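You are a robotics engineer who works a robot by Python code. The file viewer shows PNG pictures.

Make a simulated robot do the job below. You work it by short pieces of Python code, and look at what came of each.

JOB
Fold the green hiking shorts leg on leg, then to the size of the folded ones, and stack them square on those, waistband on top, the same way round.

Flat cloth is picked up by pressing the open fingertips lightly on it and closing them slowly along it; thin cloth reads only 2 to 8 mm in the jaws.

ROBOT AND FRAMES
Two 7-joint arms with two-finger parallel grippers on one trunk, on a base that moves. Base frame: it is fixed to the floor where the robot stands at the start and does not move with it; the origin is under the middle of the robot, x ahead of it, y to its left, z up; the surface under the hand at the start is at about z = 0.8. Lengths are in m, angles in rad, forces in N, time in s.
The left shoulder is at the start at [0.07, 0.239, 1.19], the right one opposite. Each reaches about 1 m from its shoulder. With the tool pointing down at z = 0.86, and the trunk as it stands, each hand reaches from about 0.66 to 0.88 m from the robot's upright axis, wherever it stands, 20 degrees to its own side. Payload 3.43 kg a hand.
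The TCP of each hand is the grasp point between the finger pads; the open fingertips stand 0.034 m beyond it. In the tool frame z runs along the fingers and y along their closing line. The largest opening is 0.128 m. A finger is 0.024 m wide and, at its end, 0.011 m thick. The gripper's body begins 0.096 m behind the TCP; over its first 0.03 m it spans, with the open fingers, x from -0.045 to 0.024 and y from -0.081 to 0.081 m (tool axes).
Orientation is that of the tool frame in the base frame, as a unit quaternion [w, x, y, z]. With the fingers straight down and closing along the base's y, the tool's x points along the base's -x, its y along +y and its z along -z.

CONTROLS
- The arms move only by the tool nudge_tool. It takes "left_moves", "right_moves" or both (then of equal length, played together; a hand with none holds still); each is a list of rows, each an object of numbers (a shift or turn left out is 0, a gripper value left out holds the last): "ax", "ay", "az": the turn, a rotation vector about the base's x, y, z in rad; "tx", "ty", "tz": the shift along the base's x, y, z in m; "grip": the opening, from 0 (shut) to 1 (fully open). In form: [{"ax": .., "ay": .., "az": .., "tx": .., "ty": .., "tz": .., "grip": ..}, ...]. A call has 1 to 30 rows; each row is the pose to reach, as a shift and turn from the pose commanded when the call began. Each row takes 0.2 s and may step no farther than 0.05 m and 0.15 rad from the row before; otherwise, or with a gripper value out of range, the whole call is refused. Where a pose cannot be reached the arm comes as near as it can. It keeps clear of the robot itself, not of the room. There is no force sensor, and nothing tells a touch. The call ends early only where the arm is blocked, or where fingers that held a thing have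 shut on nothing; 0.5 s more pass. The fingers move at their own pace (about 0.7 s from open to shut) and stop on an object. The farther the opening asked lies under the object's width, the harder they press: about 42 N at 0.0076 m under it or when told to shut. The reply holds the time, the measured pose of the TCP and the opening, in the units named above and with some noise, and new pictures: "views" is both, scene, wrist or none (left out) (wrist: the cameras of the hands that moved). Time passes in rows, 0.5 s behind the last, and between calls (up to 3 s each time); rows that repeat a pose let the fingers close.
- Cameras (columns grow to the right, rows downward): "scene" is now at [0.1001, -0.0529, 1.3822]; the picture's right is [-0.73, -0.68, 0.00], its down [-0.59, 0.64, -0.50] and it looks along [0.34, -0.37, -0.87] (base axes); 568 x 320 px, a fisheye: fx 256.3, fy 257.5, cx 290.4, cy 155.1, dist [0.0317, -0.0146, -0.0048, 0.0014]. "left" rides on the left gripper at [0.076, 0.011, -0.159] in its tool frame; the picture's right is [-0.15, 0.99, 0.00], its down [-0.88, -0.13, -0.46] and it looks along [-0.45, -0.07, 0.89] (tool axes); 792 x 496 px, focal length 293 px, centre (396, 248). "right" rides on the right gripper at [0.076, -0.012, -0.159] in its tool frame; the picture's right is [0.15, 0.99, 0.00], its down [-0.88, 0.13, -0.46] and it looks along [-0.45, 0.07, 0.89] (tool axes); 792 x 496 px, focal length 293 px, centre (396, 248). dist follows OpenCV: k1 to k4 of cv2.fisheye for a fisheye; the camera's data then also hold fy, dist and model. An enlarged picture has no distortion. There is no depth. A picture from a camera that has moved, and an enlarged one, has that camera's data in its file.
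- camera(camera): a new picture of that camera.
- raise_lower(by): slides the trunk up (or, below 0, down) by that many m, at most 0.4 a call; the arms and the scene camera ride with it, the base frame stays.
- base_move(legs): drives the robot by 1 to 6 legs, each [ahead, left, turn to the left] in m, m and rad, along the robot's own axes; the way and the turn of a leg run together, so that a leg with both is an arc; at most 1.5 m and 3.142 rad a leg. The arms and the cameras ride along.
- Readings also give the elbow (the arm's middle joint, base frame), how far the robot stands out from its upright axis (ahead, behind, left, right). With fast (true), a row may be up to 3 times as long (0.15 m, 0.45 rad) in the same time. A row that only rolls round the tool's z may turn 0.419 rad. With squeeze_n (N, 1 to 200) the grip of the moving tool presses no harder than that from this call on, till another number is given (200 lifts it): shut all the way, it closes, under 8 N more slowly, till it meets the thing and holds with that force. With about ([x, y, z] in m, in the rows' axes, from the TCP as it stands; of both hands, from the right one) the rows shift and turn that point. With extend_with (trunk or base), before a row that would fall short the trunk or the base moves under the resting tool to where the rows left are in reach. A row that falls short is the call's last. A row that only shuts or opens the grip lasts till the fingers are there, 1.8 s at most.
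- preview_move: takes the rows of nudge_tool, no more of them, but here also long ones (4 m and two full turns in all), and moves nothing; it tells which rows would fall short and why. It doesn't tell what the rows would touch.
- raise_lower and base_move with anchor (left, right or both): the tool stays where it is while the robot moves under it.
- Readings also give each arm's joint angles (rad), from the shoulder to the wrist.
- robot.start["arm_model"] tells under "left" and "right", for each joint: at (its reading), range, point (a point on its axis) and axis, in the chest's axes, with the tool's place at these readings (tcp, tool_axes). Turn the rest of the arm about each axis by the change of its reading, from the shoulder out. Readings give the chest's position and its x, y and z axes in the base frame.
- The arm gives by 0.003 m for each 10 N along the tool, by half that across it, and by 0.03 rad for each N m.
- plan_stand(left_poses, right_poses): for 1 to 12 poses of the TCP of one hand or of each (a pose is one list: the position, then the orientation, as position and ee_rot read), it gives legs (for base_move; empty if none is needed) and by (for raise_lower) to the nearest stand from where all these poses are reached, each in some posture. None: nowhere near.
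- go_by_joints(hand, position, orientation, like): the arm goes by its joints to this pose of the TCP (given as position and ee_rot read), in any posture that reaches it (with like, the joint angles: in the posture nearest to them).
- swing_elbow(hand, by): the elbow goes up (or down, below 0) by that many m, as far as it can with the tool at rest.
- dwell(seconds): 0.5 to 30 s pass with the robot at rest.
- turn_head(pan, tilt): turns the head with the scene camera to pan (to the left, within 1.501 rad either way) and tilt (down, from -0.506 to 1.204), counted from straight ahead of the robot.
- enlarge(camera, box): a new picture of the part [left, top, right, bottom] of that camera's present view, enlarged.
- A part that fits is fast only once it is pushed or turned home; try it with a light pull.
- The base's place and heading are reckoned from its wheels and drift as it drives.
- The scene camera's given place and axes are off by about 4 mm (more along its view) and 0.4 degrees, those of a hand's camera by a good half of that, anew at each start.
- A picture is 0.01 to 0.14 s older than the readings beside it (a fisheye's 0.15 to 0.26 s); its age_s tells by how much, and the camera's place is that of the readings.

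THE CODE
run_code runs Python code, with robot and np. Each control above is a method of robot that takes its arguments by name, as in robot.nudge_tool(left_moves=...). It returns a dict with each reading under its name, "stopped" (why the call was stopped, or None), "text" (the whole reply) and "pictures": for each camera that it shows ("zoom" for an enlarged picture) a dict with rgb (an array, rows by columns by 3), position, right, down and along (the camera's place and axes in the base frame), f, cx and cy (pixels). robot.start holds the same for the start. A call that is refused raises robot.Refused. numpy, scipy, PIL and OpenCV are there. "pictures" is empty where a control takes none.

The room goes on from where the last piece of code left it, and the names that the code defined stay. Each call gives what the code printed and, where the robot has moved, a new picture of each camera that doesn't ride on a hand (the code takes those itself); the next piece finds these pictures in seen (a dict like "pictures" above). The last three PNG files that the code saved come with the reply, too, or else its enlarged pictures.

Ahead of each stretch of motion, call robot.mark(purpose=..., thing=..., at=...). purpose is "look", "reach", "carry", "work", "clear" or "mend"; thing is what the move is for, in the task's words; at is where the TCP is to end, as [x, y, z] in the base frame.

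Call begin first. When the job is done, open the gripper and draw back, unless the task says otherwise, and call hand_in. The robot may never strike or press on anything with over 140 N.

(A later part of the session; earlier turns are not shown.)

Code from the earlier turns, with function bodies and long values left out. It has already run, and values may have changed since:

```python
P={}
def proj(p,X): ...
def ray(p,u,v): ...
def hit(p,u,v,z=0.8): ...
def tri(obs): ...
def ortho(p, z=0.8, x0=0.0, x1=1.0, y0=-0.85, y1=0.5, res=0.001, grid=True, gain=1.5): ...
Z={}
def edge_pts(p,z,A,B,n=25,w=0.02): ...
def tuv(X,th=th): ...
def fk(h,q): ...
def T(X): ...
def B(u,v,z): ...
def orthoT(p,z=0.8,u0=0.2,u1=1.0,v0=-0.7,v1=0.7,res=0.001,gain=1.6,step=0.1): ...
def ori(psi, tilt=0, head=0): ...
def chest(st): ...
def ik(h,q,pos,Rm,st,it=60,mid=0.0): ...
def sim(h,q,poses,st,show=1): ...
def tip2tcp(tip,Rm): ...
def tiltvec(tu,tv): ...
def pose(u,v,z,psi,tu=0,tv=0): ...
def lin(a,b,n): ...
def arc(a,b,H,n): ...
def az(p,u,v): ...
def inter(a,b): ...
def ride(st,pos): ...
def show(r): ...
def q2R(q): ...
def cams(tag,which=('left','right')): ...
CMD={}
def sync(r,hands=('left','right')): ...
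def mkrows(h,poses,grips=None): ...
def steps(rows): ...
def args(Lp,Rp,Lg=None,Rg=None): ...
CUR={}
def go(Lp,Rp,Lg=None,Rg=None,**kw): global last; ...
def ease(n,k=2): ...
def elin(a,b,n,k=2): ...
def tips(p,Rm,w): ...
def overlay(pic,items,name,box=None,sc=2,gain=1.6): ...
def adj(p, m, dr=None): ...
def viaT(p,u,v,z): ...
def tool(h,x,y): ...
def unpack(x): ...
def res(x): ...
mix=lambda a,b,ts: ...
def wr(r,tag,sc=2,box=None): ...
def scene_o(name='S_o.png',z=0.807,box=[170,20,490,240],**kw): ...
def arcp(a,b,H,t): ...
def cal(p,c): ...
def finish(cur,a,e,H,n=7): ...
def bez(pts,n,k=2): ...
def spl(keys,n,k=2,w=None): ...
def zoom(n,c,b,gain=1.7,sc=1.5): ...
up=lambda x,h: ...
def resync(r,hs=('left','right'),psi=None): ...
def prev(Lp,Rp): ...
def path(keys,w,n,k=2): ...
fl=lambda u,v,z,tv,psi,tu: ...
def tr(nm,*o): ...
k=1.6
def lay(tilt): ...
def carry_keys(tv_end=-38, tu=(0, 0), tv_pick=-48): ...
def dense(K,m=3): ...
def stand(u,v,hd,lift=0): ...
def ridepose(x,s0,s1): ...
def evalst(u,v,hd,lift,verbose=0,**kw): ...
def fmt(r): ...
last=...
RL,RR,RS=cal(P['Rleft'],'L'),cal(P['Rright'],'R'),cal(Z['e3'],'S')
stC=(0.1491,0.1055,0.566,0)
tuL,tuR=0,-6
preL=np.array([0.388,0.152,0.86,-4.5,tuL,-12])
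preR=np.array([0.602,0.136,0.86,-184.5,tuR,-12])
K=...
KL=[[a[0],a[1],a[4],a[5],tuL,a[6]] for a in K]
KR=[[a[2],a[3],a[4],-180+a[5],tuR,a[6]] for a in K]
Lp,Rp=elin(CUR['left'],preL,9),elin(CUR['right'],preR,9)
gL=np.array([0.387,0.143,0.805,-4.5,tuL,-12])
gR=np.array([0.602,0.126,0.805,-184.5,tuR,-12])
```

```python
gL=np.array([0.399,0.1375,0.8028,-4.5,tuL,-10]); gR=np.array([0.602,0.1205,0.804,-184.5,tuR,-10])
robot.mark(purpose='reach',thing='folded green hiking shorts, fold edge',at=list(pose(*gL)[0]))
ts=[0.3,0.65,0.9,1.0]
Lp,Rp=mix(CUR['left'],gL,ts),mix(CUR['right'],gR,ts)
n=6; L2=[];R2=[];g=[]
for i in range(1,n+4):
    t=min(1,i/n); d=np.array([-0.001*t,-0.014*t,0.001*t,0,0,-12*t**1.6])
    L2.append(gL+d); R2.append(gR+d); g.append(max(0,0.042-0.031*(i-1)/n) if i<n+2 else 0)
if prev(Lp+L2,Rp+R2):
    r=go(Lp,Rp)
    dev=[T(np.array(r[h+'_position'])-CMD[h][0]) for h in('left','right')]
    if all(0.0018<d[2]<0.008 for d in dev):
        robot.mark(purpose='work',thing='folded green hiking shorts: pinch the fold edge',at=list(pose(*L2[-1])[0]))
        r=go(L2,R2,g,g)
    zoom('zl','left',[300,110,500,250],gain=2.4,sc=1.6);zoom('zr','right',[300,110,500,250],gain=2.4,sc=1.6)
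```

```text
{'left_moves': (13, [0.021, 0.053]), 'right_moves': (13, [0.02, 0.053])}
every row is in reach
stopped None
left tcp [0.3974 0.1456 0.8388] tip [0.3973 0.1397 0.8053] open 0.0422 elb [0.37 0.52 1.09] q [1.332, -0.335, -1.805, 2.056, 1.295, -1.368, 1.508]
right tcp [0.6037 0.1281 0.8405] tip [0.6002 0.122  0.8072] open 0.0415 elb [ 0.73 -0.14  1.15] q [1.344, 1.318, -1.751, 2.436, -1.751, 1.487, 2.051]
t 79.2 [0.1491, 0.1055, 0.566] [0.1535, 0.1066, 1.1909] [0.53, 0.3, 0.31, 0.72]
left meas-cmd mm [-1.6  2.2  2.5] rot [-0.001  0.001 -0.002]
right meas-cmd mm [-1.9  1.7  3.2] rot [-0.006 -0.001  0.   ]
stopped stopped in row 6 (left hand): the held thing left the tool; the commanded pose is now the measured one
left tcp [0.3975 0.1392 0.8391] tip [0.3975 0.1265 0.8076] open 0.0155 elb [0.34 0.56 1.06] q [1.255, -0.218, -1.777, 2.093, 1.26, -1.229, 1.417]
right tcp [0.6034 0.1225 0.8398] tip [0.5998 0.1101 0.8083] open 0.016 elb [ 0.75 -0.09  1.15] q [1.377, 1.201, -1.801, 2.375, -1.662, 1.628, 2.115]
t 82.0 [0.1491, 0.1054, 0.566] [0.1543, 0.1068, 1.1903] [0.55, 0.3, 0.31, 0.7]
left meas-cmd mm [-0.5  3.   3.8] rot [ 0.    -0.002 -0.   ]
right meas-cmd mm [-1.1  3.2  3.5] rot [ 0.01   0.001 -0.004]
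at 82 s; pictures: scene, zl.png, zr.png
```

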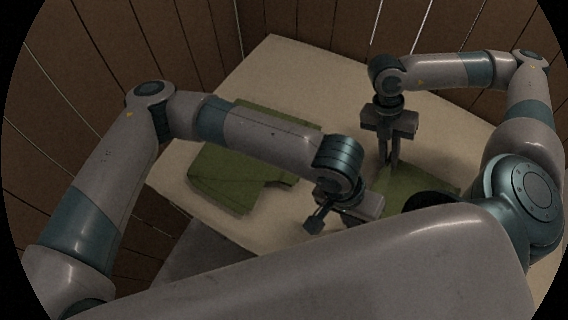

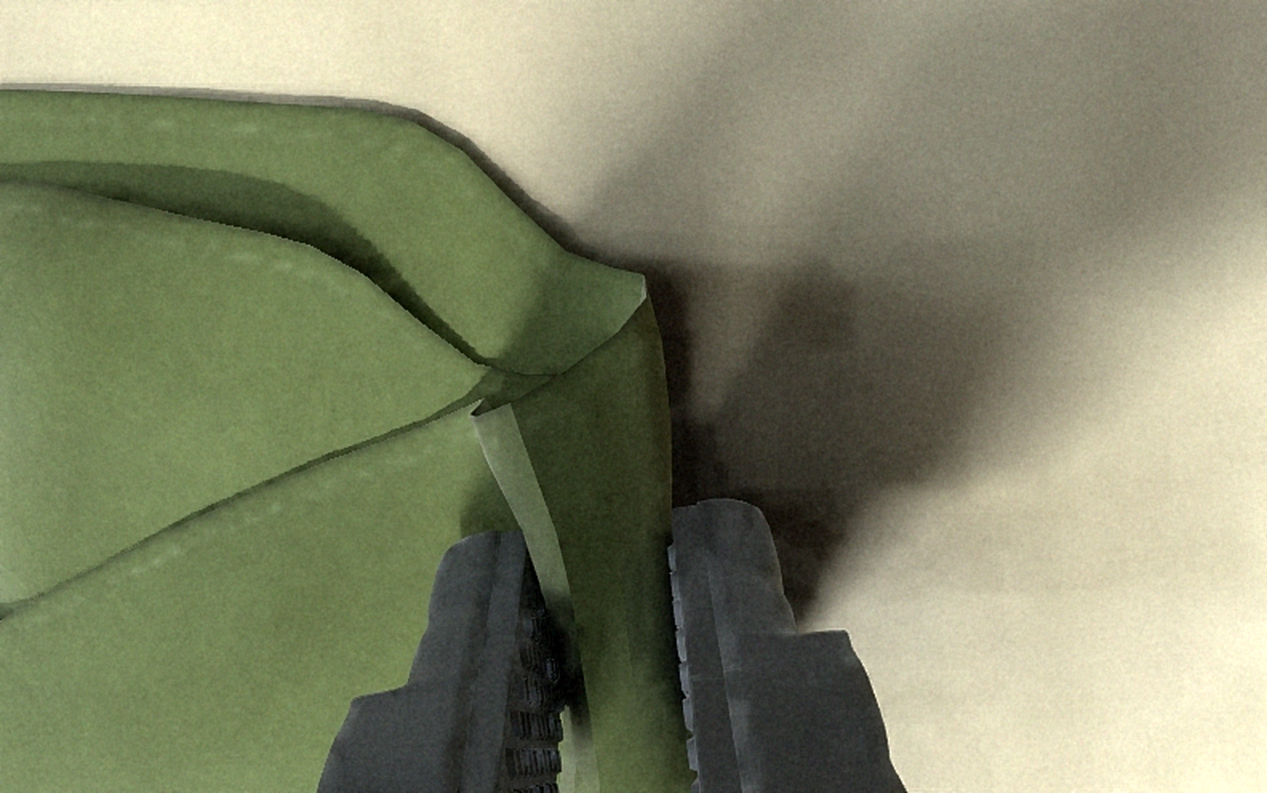

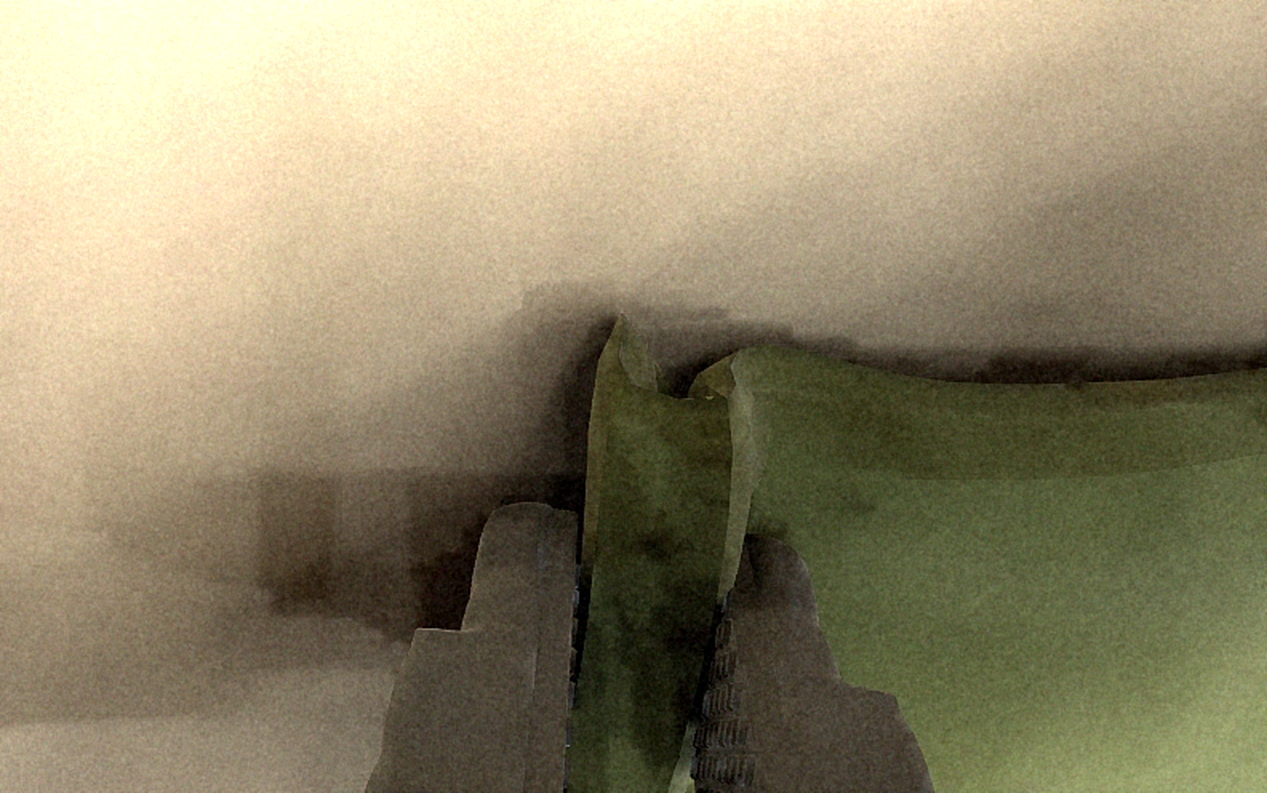

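```python
resync(last)
def sync0(r):
    for h in('left','right'):
        CMD[h]=(np.array(r[h+'_position']),q2R(r[h+'_ee_rot'])); CUR[h][:3]=T(CMD[h][0]+0.034*CMD[h][1][:,2])
sync0(last)
a=CUR['left']+[0,-0.001,-0.002,0,0,0]; b=CUR['right']+[0,-0.001,-0.002,0,0,0]
r=go([a]*3,[b]*3,[0.01,0,0],[0.01,0,0])
zoom('zl','left',[300,110,500,250],gain=2.4,sc=1.6);zoom('zr','right',[300,110,500,250],gain=2.4,sc=1.6)
```

```text
left [  0.3985   0.1255   0.8064  -4.5266   0.1051 -21.9935]
right [ 6.008000e-01  1.091000e-01  8.071000e-01 -1.846618e+02 -6.115200e+00
 -2.142280e+01]
stopped None
left tcp [0.3977 0.1386 0.84  ] tip [0.3979 0.1255 0.8086] open 0.0088 elb [0.34 0.56 1.06] q [1.251, -0.213, -1.775, 2.093, 1.257, -1.222, 1.412]
right tcp [0.6035 0.1229 0.8391] tip [0.5998 0.1104 0.8077] open 0.0121 elb [ 0.75 -0.09  1.15] q [1.374, 1.201, -1.801, 2.367, -1.658, 1.627, 2.11]
t 83.1 [0.1491, 0.1055, 0.566] [0.1536, 0.1073, 1.1907] [0.55, 0.3, 0.31, 0.7]
left meas-cmd mm [0.3 0.4 2.9] rot [-0.01  -0.005 -0.001]
right meas-cmd mm [0.1 1.4 1.3] rot [-0.004  0.003 -0.002]
at 83 s; pictures: scene, zl.png, zr.png
```

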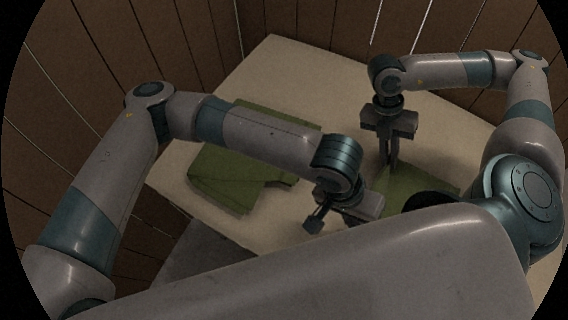

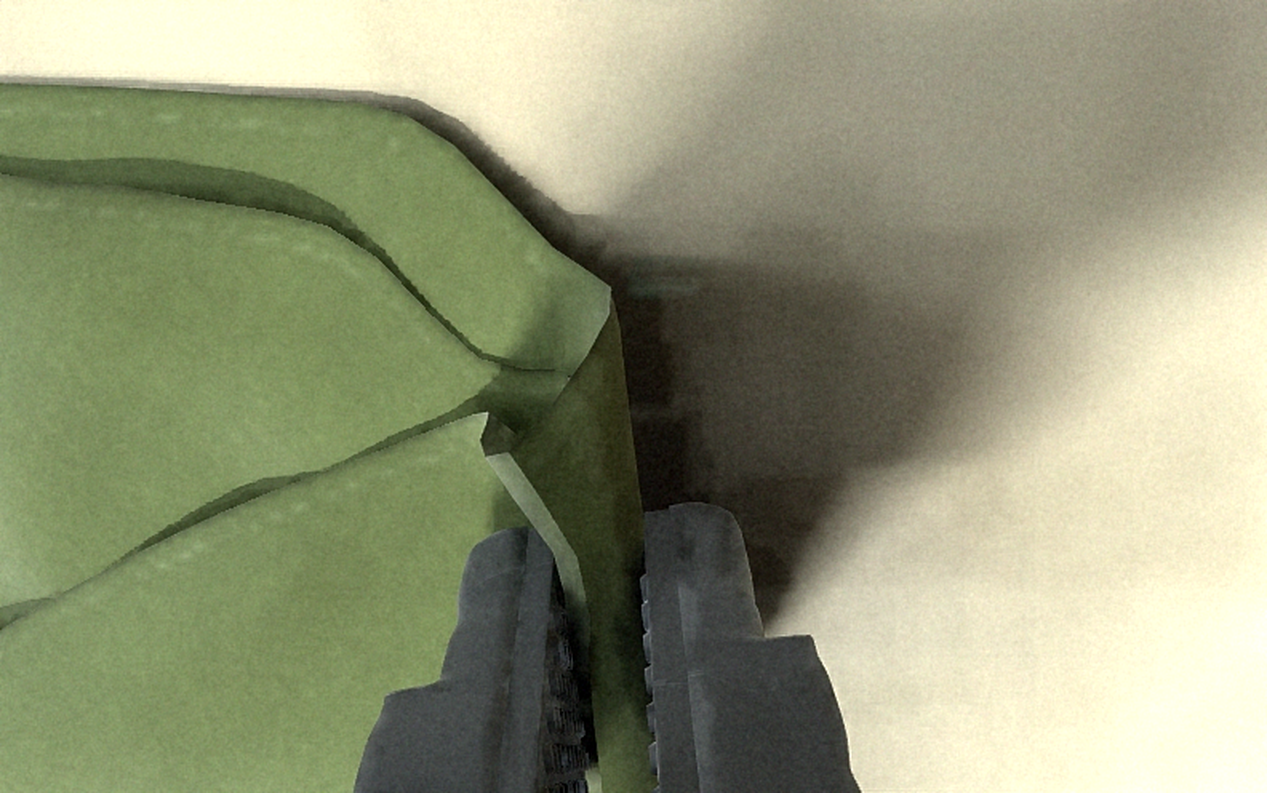

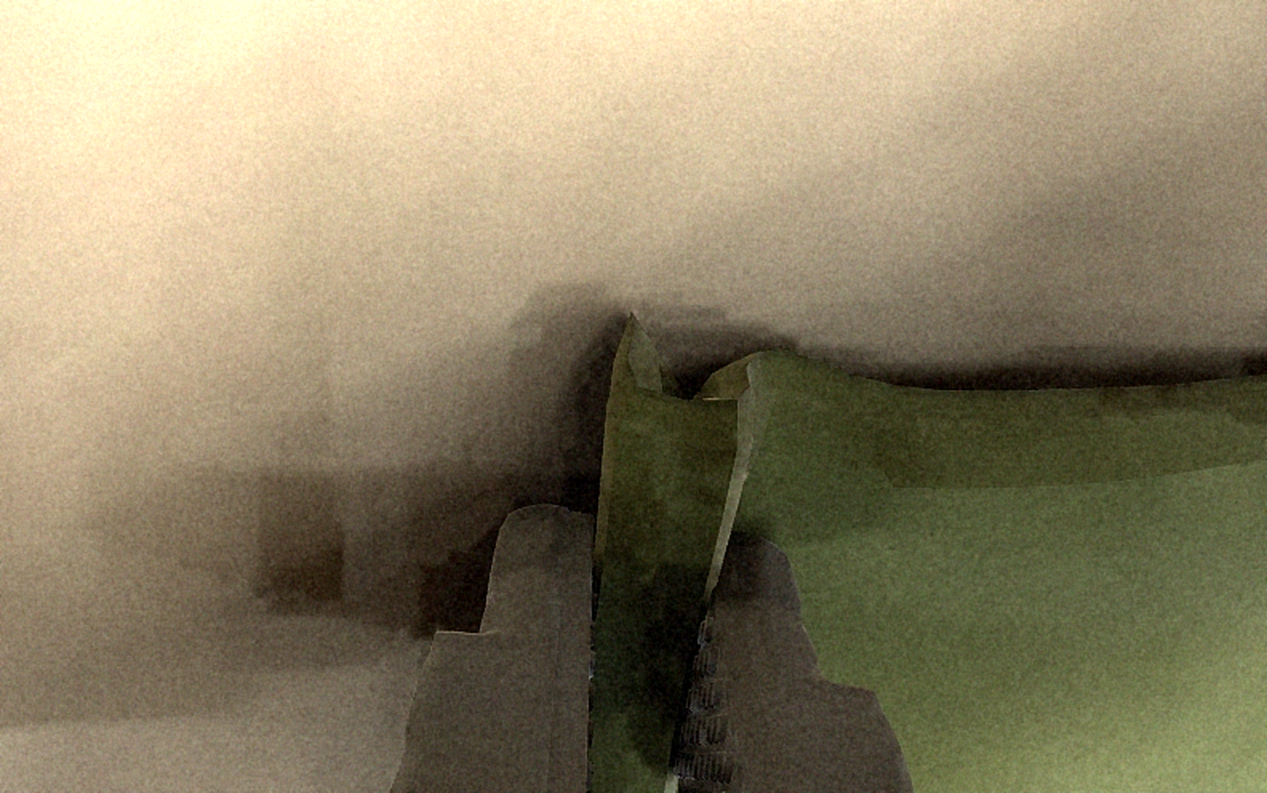

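```python
sep=0.2028
def pair(u,v,z,yaw,tv):
    # right tip at (u,v); left tip along the fold
    c,s=np.cos(np.radians(yaw)),np.sin(np.radians(yaw))
    return [u-sep*c,v-sep*s,z,yaw,tuL,tv],[u,v,z,-180+yaw,tuR,tv]
def pairs(K,n,k=2):
    Kp,s=spl([list(x)+[0] for x in K],n,k); pp=[pair(*x[:5]) for x in Kp]; return [np.array(p[0]) for p in pp],[np.array(p[1]) for p in pp]
K=[(0.600,0.109,0.806,-4.6,-21.7),(0.600,0.110,0.84,-4.5,-23),(0.597,0.128,0.90,-3.5,-22),(0.592,0.155,0.95,-2,-20)]
Lp,Rp=pairs(K,8)
if prev(Lp,Rp):
    robot.mark(purpose='carry',thing='folded green hiking shorts onto the folded ones',at=list(pose(*pair(0.559,0.547,0.845,3.8,-40)[0])[0]))
    r=go(Lp,Rp,views='wrist'); wr(r,'U',sc=1.6)
    zoom('e3','scene',[280,80,480,250],sc=1.8)
```

```text
{'left_moves': (8, [0.026, 0.018]), 'right_moves': (8, [0.026, 0.018])}
every row is in reach
stopped None
left tcp [0.3895 0.1742 0.981 ] tip [0.3895 0.1625 0.9491] open 0.0083 elb [0.35 0.59 1.16] q [1.482, -0.188, -1.477, 2.204, 1.567, -1.365, 1.517]
right tcp [0.5956 0.167  0.9815] tip [0.5922 0.1553 0.9498] open 0.0111 elb [ 0.76 -0.06  1.21] q [1.651, 1.124, -1.623, 2.403, -1.26, 1.808, 2.18]
t 85.6 [0.1491, 0.1055, 0.566] [0.1548, 0.107, 1.1907] [0.57, 0.3, 0.31, 0.68]
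left meas-cmd mm [ 0.2  0.5 -0.9] rot [-0.001 -0.001 -0.004]
right meas-cmd mm [ 0.2  0.4 -0.3] rot [-0.003 -0.    -0.002]
at 86 s; pictures: scene, left.png, right.png, e3.png
```

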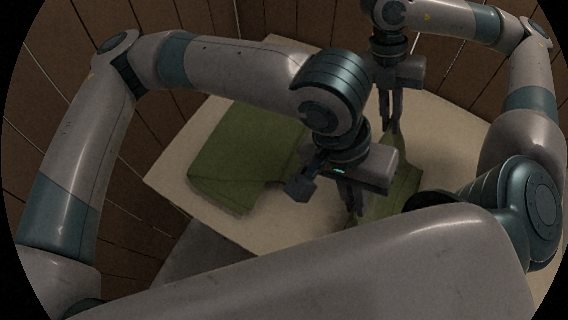

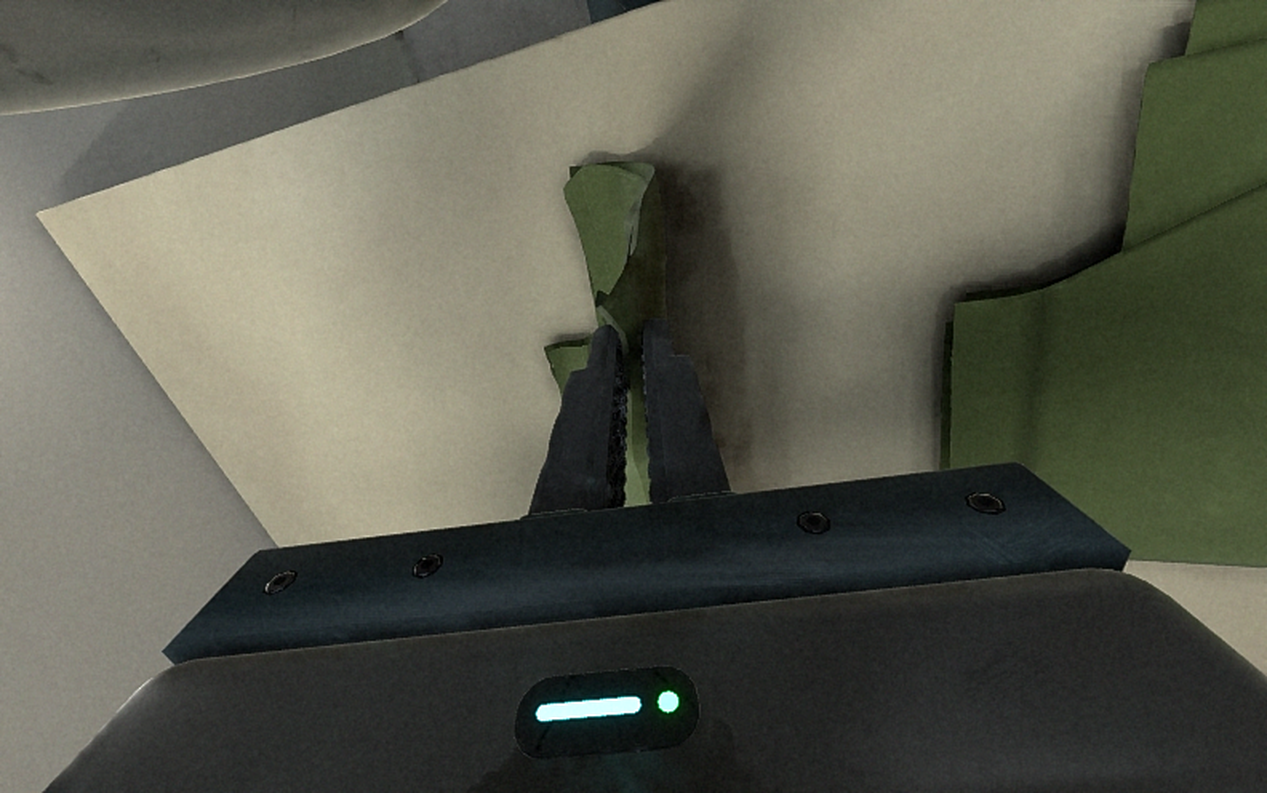

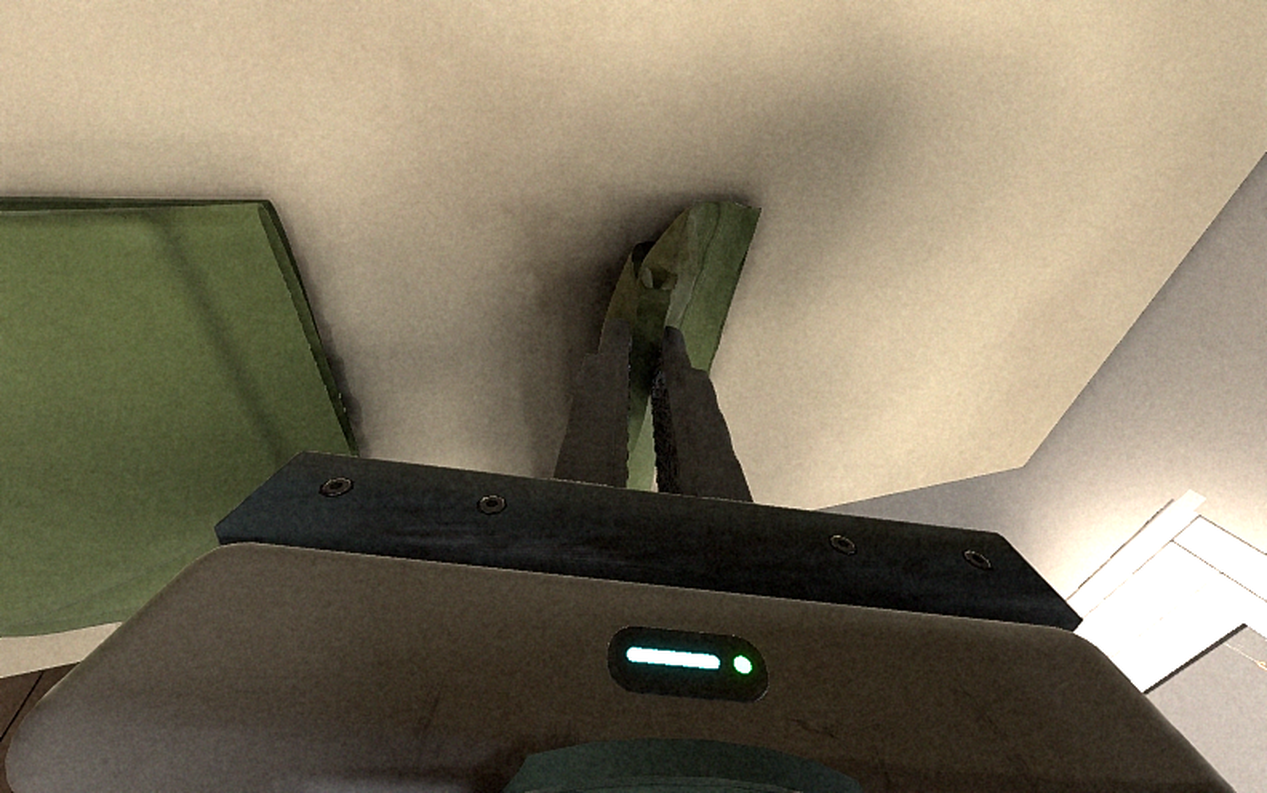

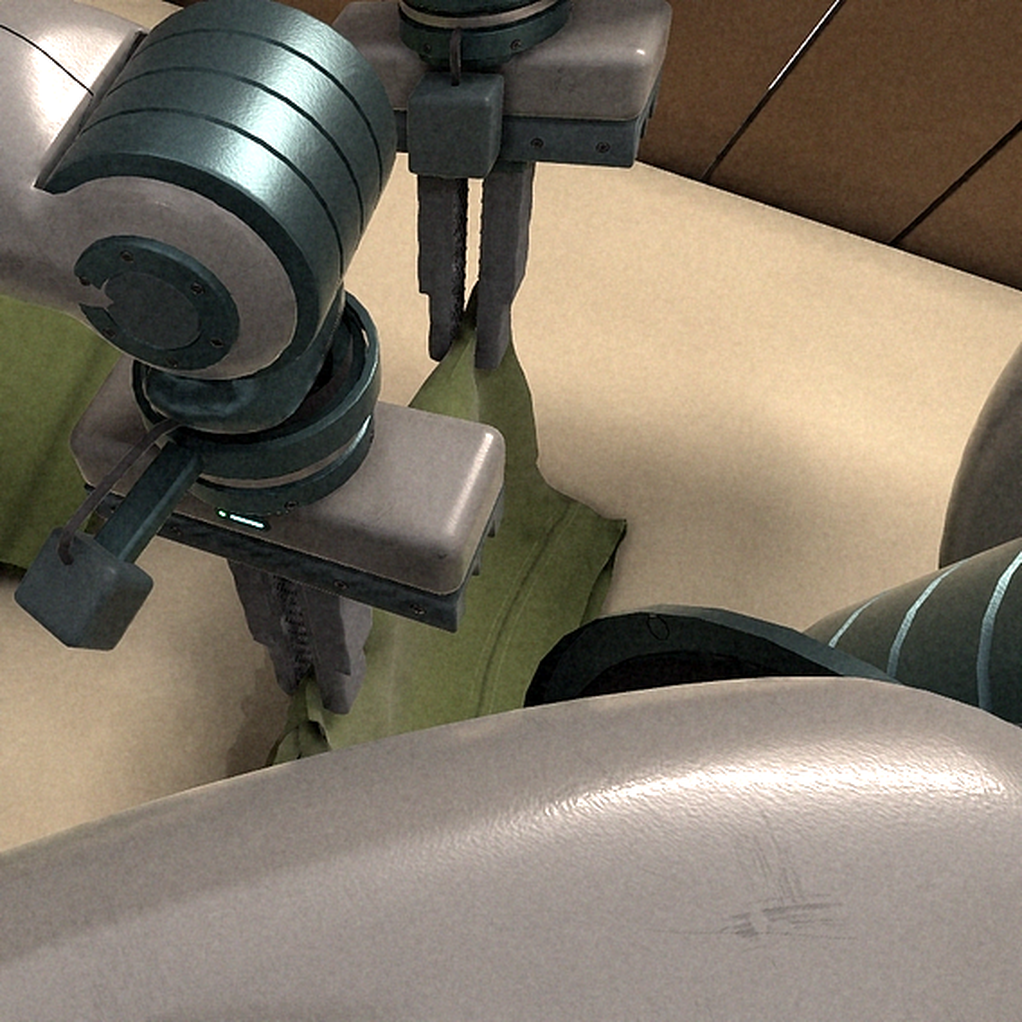

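```python
K=[(0.592,0.155,0.95,-2,-20),(0.587,0.195,1.025,0,-17),(0.581,0.25,1.075,2.5,-15),(0.576,0.305,1.082,3.8,-15)]
Lp,Rp=pairs(K,11,3)
if prev(Lp,Rp):
    r=go(Lp,Rp)
    w=cams('V'); wr({'pictures':w},'V',sc=1.6)
    zoom('e3','scene',[170,40,420,250],sc=2)
```

```text
{'left_moves': (11, [0.027, 0.023]), 'right_moves': (11, [0.029, 0.024])}
every row is in reach
stopped None
left tcp [0.3739 0.3009 1.1138] tip [0.374  0.2922 1.0809] open 0.0083 elb [0.27 0.67 1.25] q [1.681, 0.065, -1.178, 2.203, 1.951, -1.567, 1.44]
right tcp [0.5796 0.3146 1.1139] tip [0.5762 0.3056 1.0813] open 0.0111 elb [0.75 0.07 1.31] q [1.955, 0.777, -1.623, 2.072, -0.997, 1.799, 2.1]
t 88.4 [0.1491, 0.1055, 0.566] [0.1548, 0.1086, 1.1899] [0.58, 0.3, 0.32, 0.59]
left meas-cmd mm [ 0.3  0.6 -1. ] rot [ 0.002 -0.001  0.001]
right meas-cmd mm [ 0.1  0.8 -0.8] rot [-0.006 -0.003  0.001]
at 93 s; pictures: scene, left.png, right.png, e3.png
```

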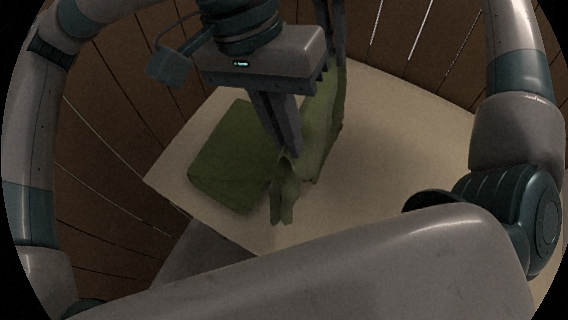

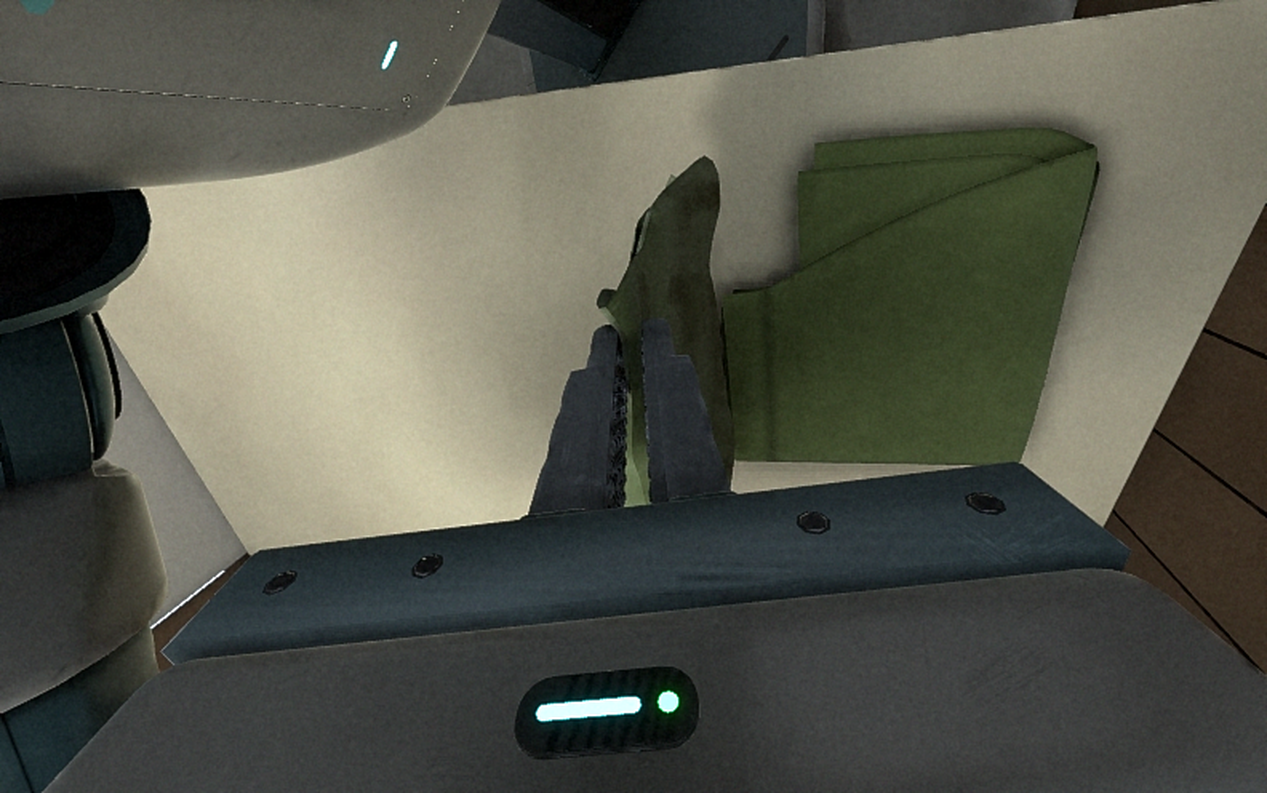

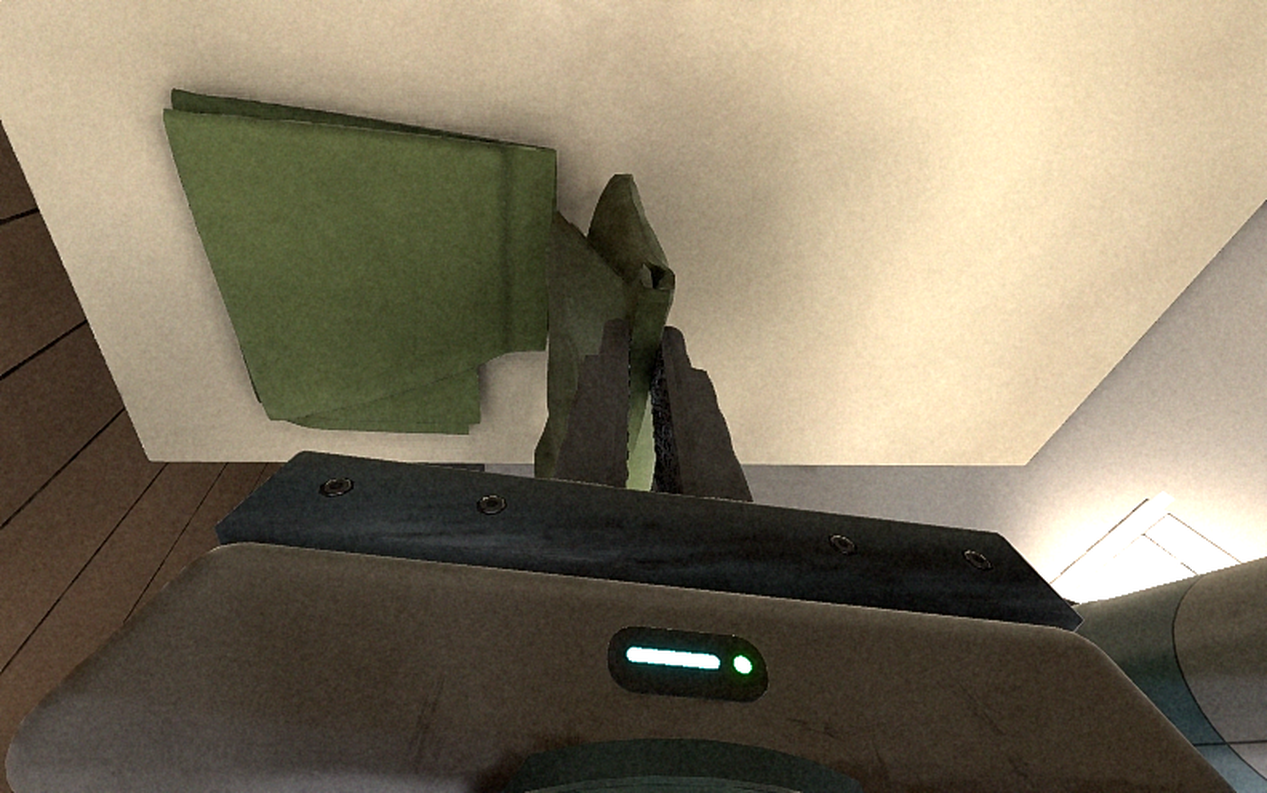

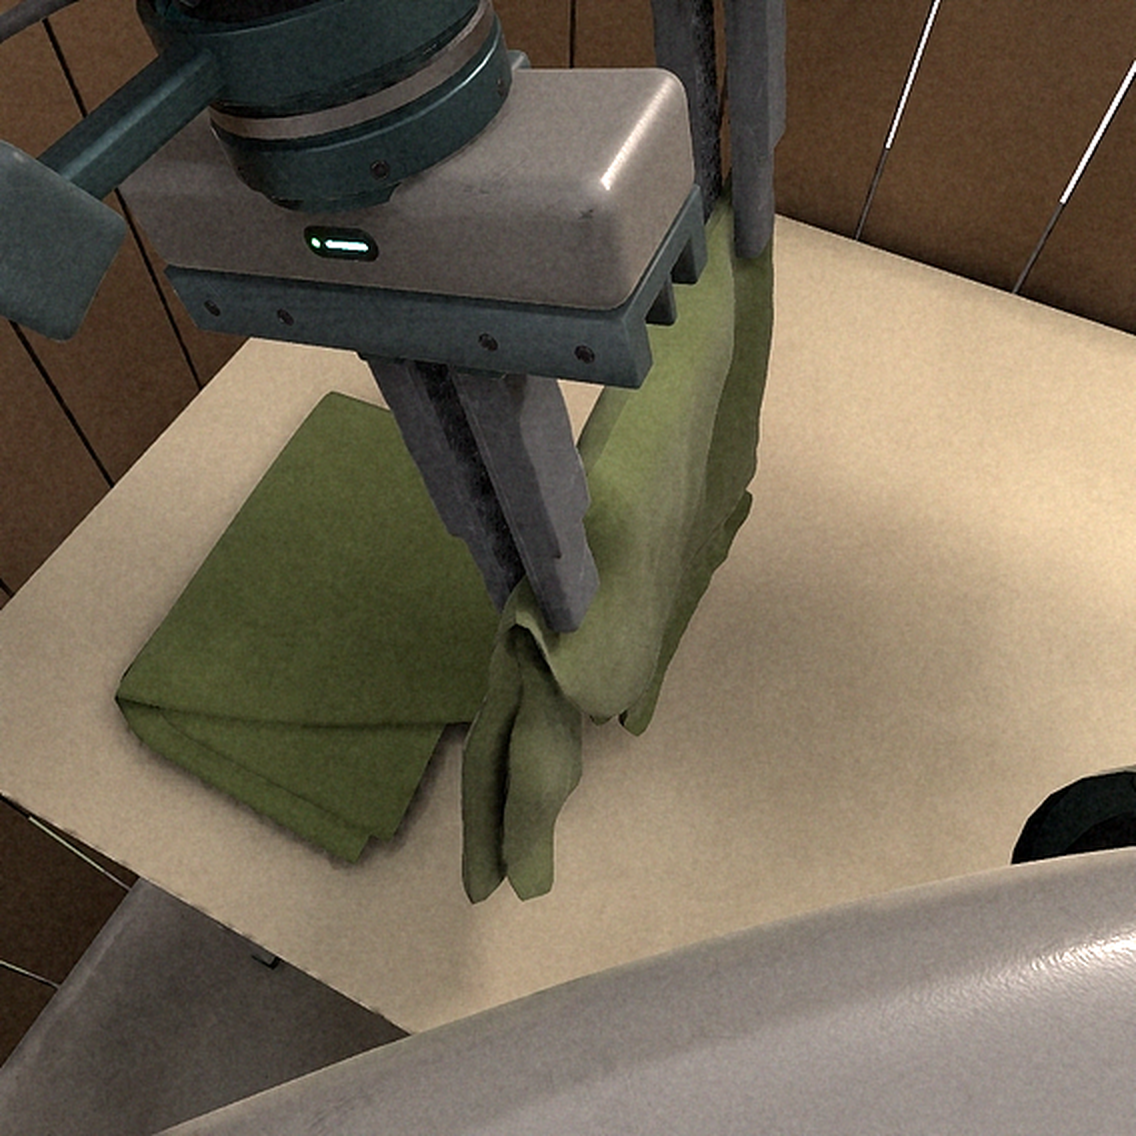

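```python
VL,VR,VS=cal(P['Vleft'],'L'),cal(P['Vright'],'R'),cal(Z['e3'],'S')
tr('waist far',(VR,624/k,175/k),(VS,748/2,495/2))
tr('hem outer low',(VL,706/k,156/k),(VS,476/2,902/2))
tr('hem outer top',(VL,671/k,175/k),(VS,530/2,901/2))
def onv(p,a,b,v):
    o=T(p['position']); d=T(ray(p,a,b)); return (o+d*(v-o[1])/d[1]).round(3)
def onz(p,a,b,z): return T(hit(p,a,b,z)).round(3)
for z in (0.84,0.85,0.86): print('waist near',onz(VS,637/2,735/2,z),onz(VS,600/2,723/2,z))
for z in (0.9,0.915,0.93): print('leg inner hem',onz(VR,557/k,213/k,z))
tr('ref fold far',(VR,165/k,110/k),(VS,331/2,392/2))
tr('ref hem low',(VL,815/k,143/k),(VS,357/2,863/2),(VR,468/k,434/k))
print(onz(VR,555/k,151/k,0.82))
zoom('zr','right',[320,90,450,200],gain=2.6,sc=1.5);zoom('zs','scene',[255,140,335,235],gain=2.4,sc=1.7)
```

```text
waist far [0.614  0.2724 0.8652] [[-0.1, 0.0], [0.1, 0.1]]
hem outer low [0.3069 0.2981 0.8684] [[-0.1, 0.1], [-0.1, 0.1]]
hem outer top [0.3177 0.2729 0.8787] [[-0.2, 0.4], [-0.4, 0.3]]
waist near [0.441 0.267 0.84 ] [0.438 0.29  0.84 ]
waist near [0.437 0.266 0.85 ] [0.433 0.289 0.85 ]
waist near [0.432 0.265 0.86 ] [0.429 0.287 0.86 ]
leg inner hem [0.585 0.324 0.9  ]
leg inner hem [0.588 0.327 0.915]
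leg inner hem [0.592 0.329 0.93 ]
ref fold far [0.5874 0.5813 0.8252] [[-1.9, 0.0], [1.0, 0.6]]
ref hem low [0.3049 0.3785 0.8122] [[0.1, -0.1], [0.5, 0.1], [-0.3, 0.1]]
[0.614 0.322 0.82 ]
at 93 s; pictures: zr.png, zs.png
```

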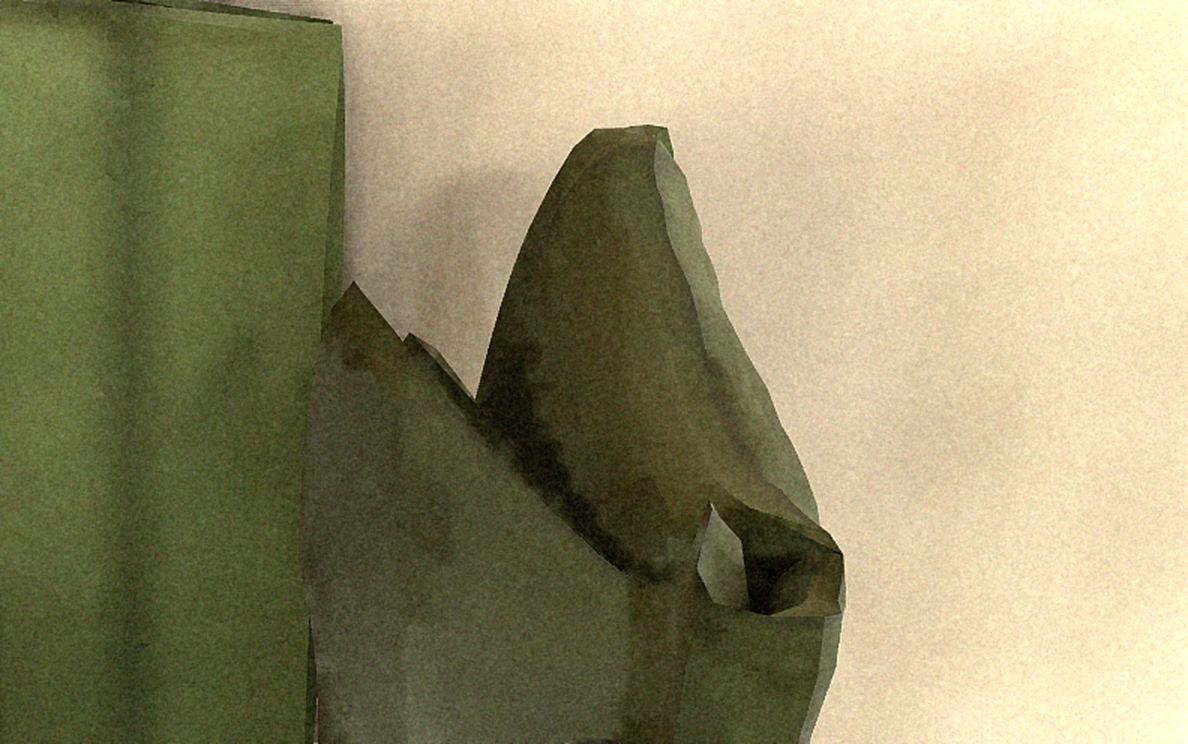

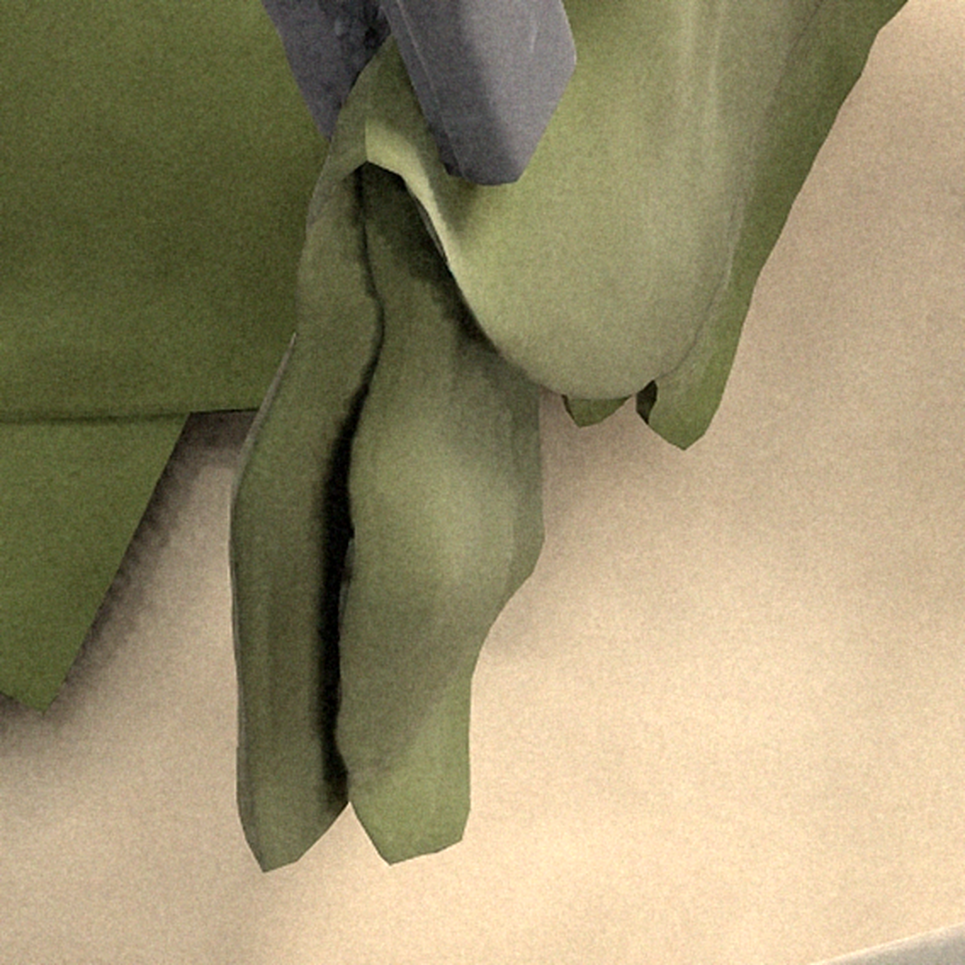

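```python
uu=lambda v:0.576-(v-0.305)*0.0702
K=[(uu(v),v,z,3.8,tv) for v,z,tv in [(0.305,1.082,-15),(0.302,1.035,-18),(0.315,1.008,-20),(0.375,0.988,-24),(0.405,0.964,-27)]]
Lp,Rp=pairs(K,12,2)
if prev(Lp,Rp):
    r=go(Lp,Rp)
    w=cams('W'); wr({'pictures':w},'W',sc=1.6)
    zoom('e3','scene',[170,60,380,240],sc=2)
```

```text
{'left_moves': (12, [0.02, 0.024]), 'right_moves': (12, [0.02, 0.024])}
every row is in reach
stopped None
left tcp [0.366  0.408  0.9937] tip [0.3661 0.3927 0.9634] open 0.0083 elb [0.14 0.75 1.1 ] q [1.33, 0.422, -1.244, 2.222, 1.799, -1.501, 1.018]
right tcp [0.5723 0.4213 0.9939] tip [0.569  0.4059 0.9638] open 0.0109 elb [0.72 0.22 1.26] q [1.777, 0.45, -1.827, 1.724, -1.101, 1.752, 2.002]
t 96.6 [0.1491, 0.1055, 0.566] [0.1546, 0.1098, 1.1904] [0.67, 0.3, 0.46, 0.47]
left meas-cmd mm [-0.6  1.  -0.6] rot [ 0.004 -0.006 -0.004]
right meas-cmd mm [-0.1  0.9 -0.2] rot [-0.002 -0.004  0.002]
at 97 s; pictures: scene, left.png, right.png, e3.png
```

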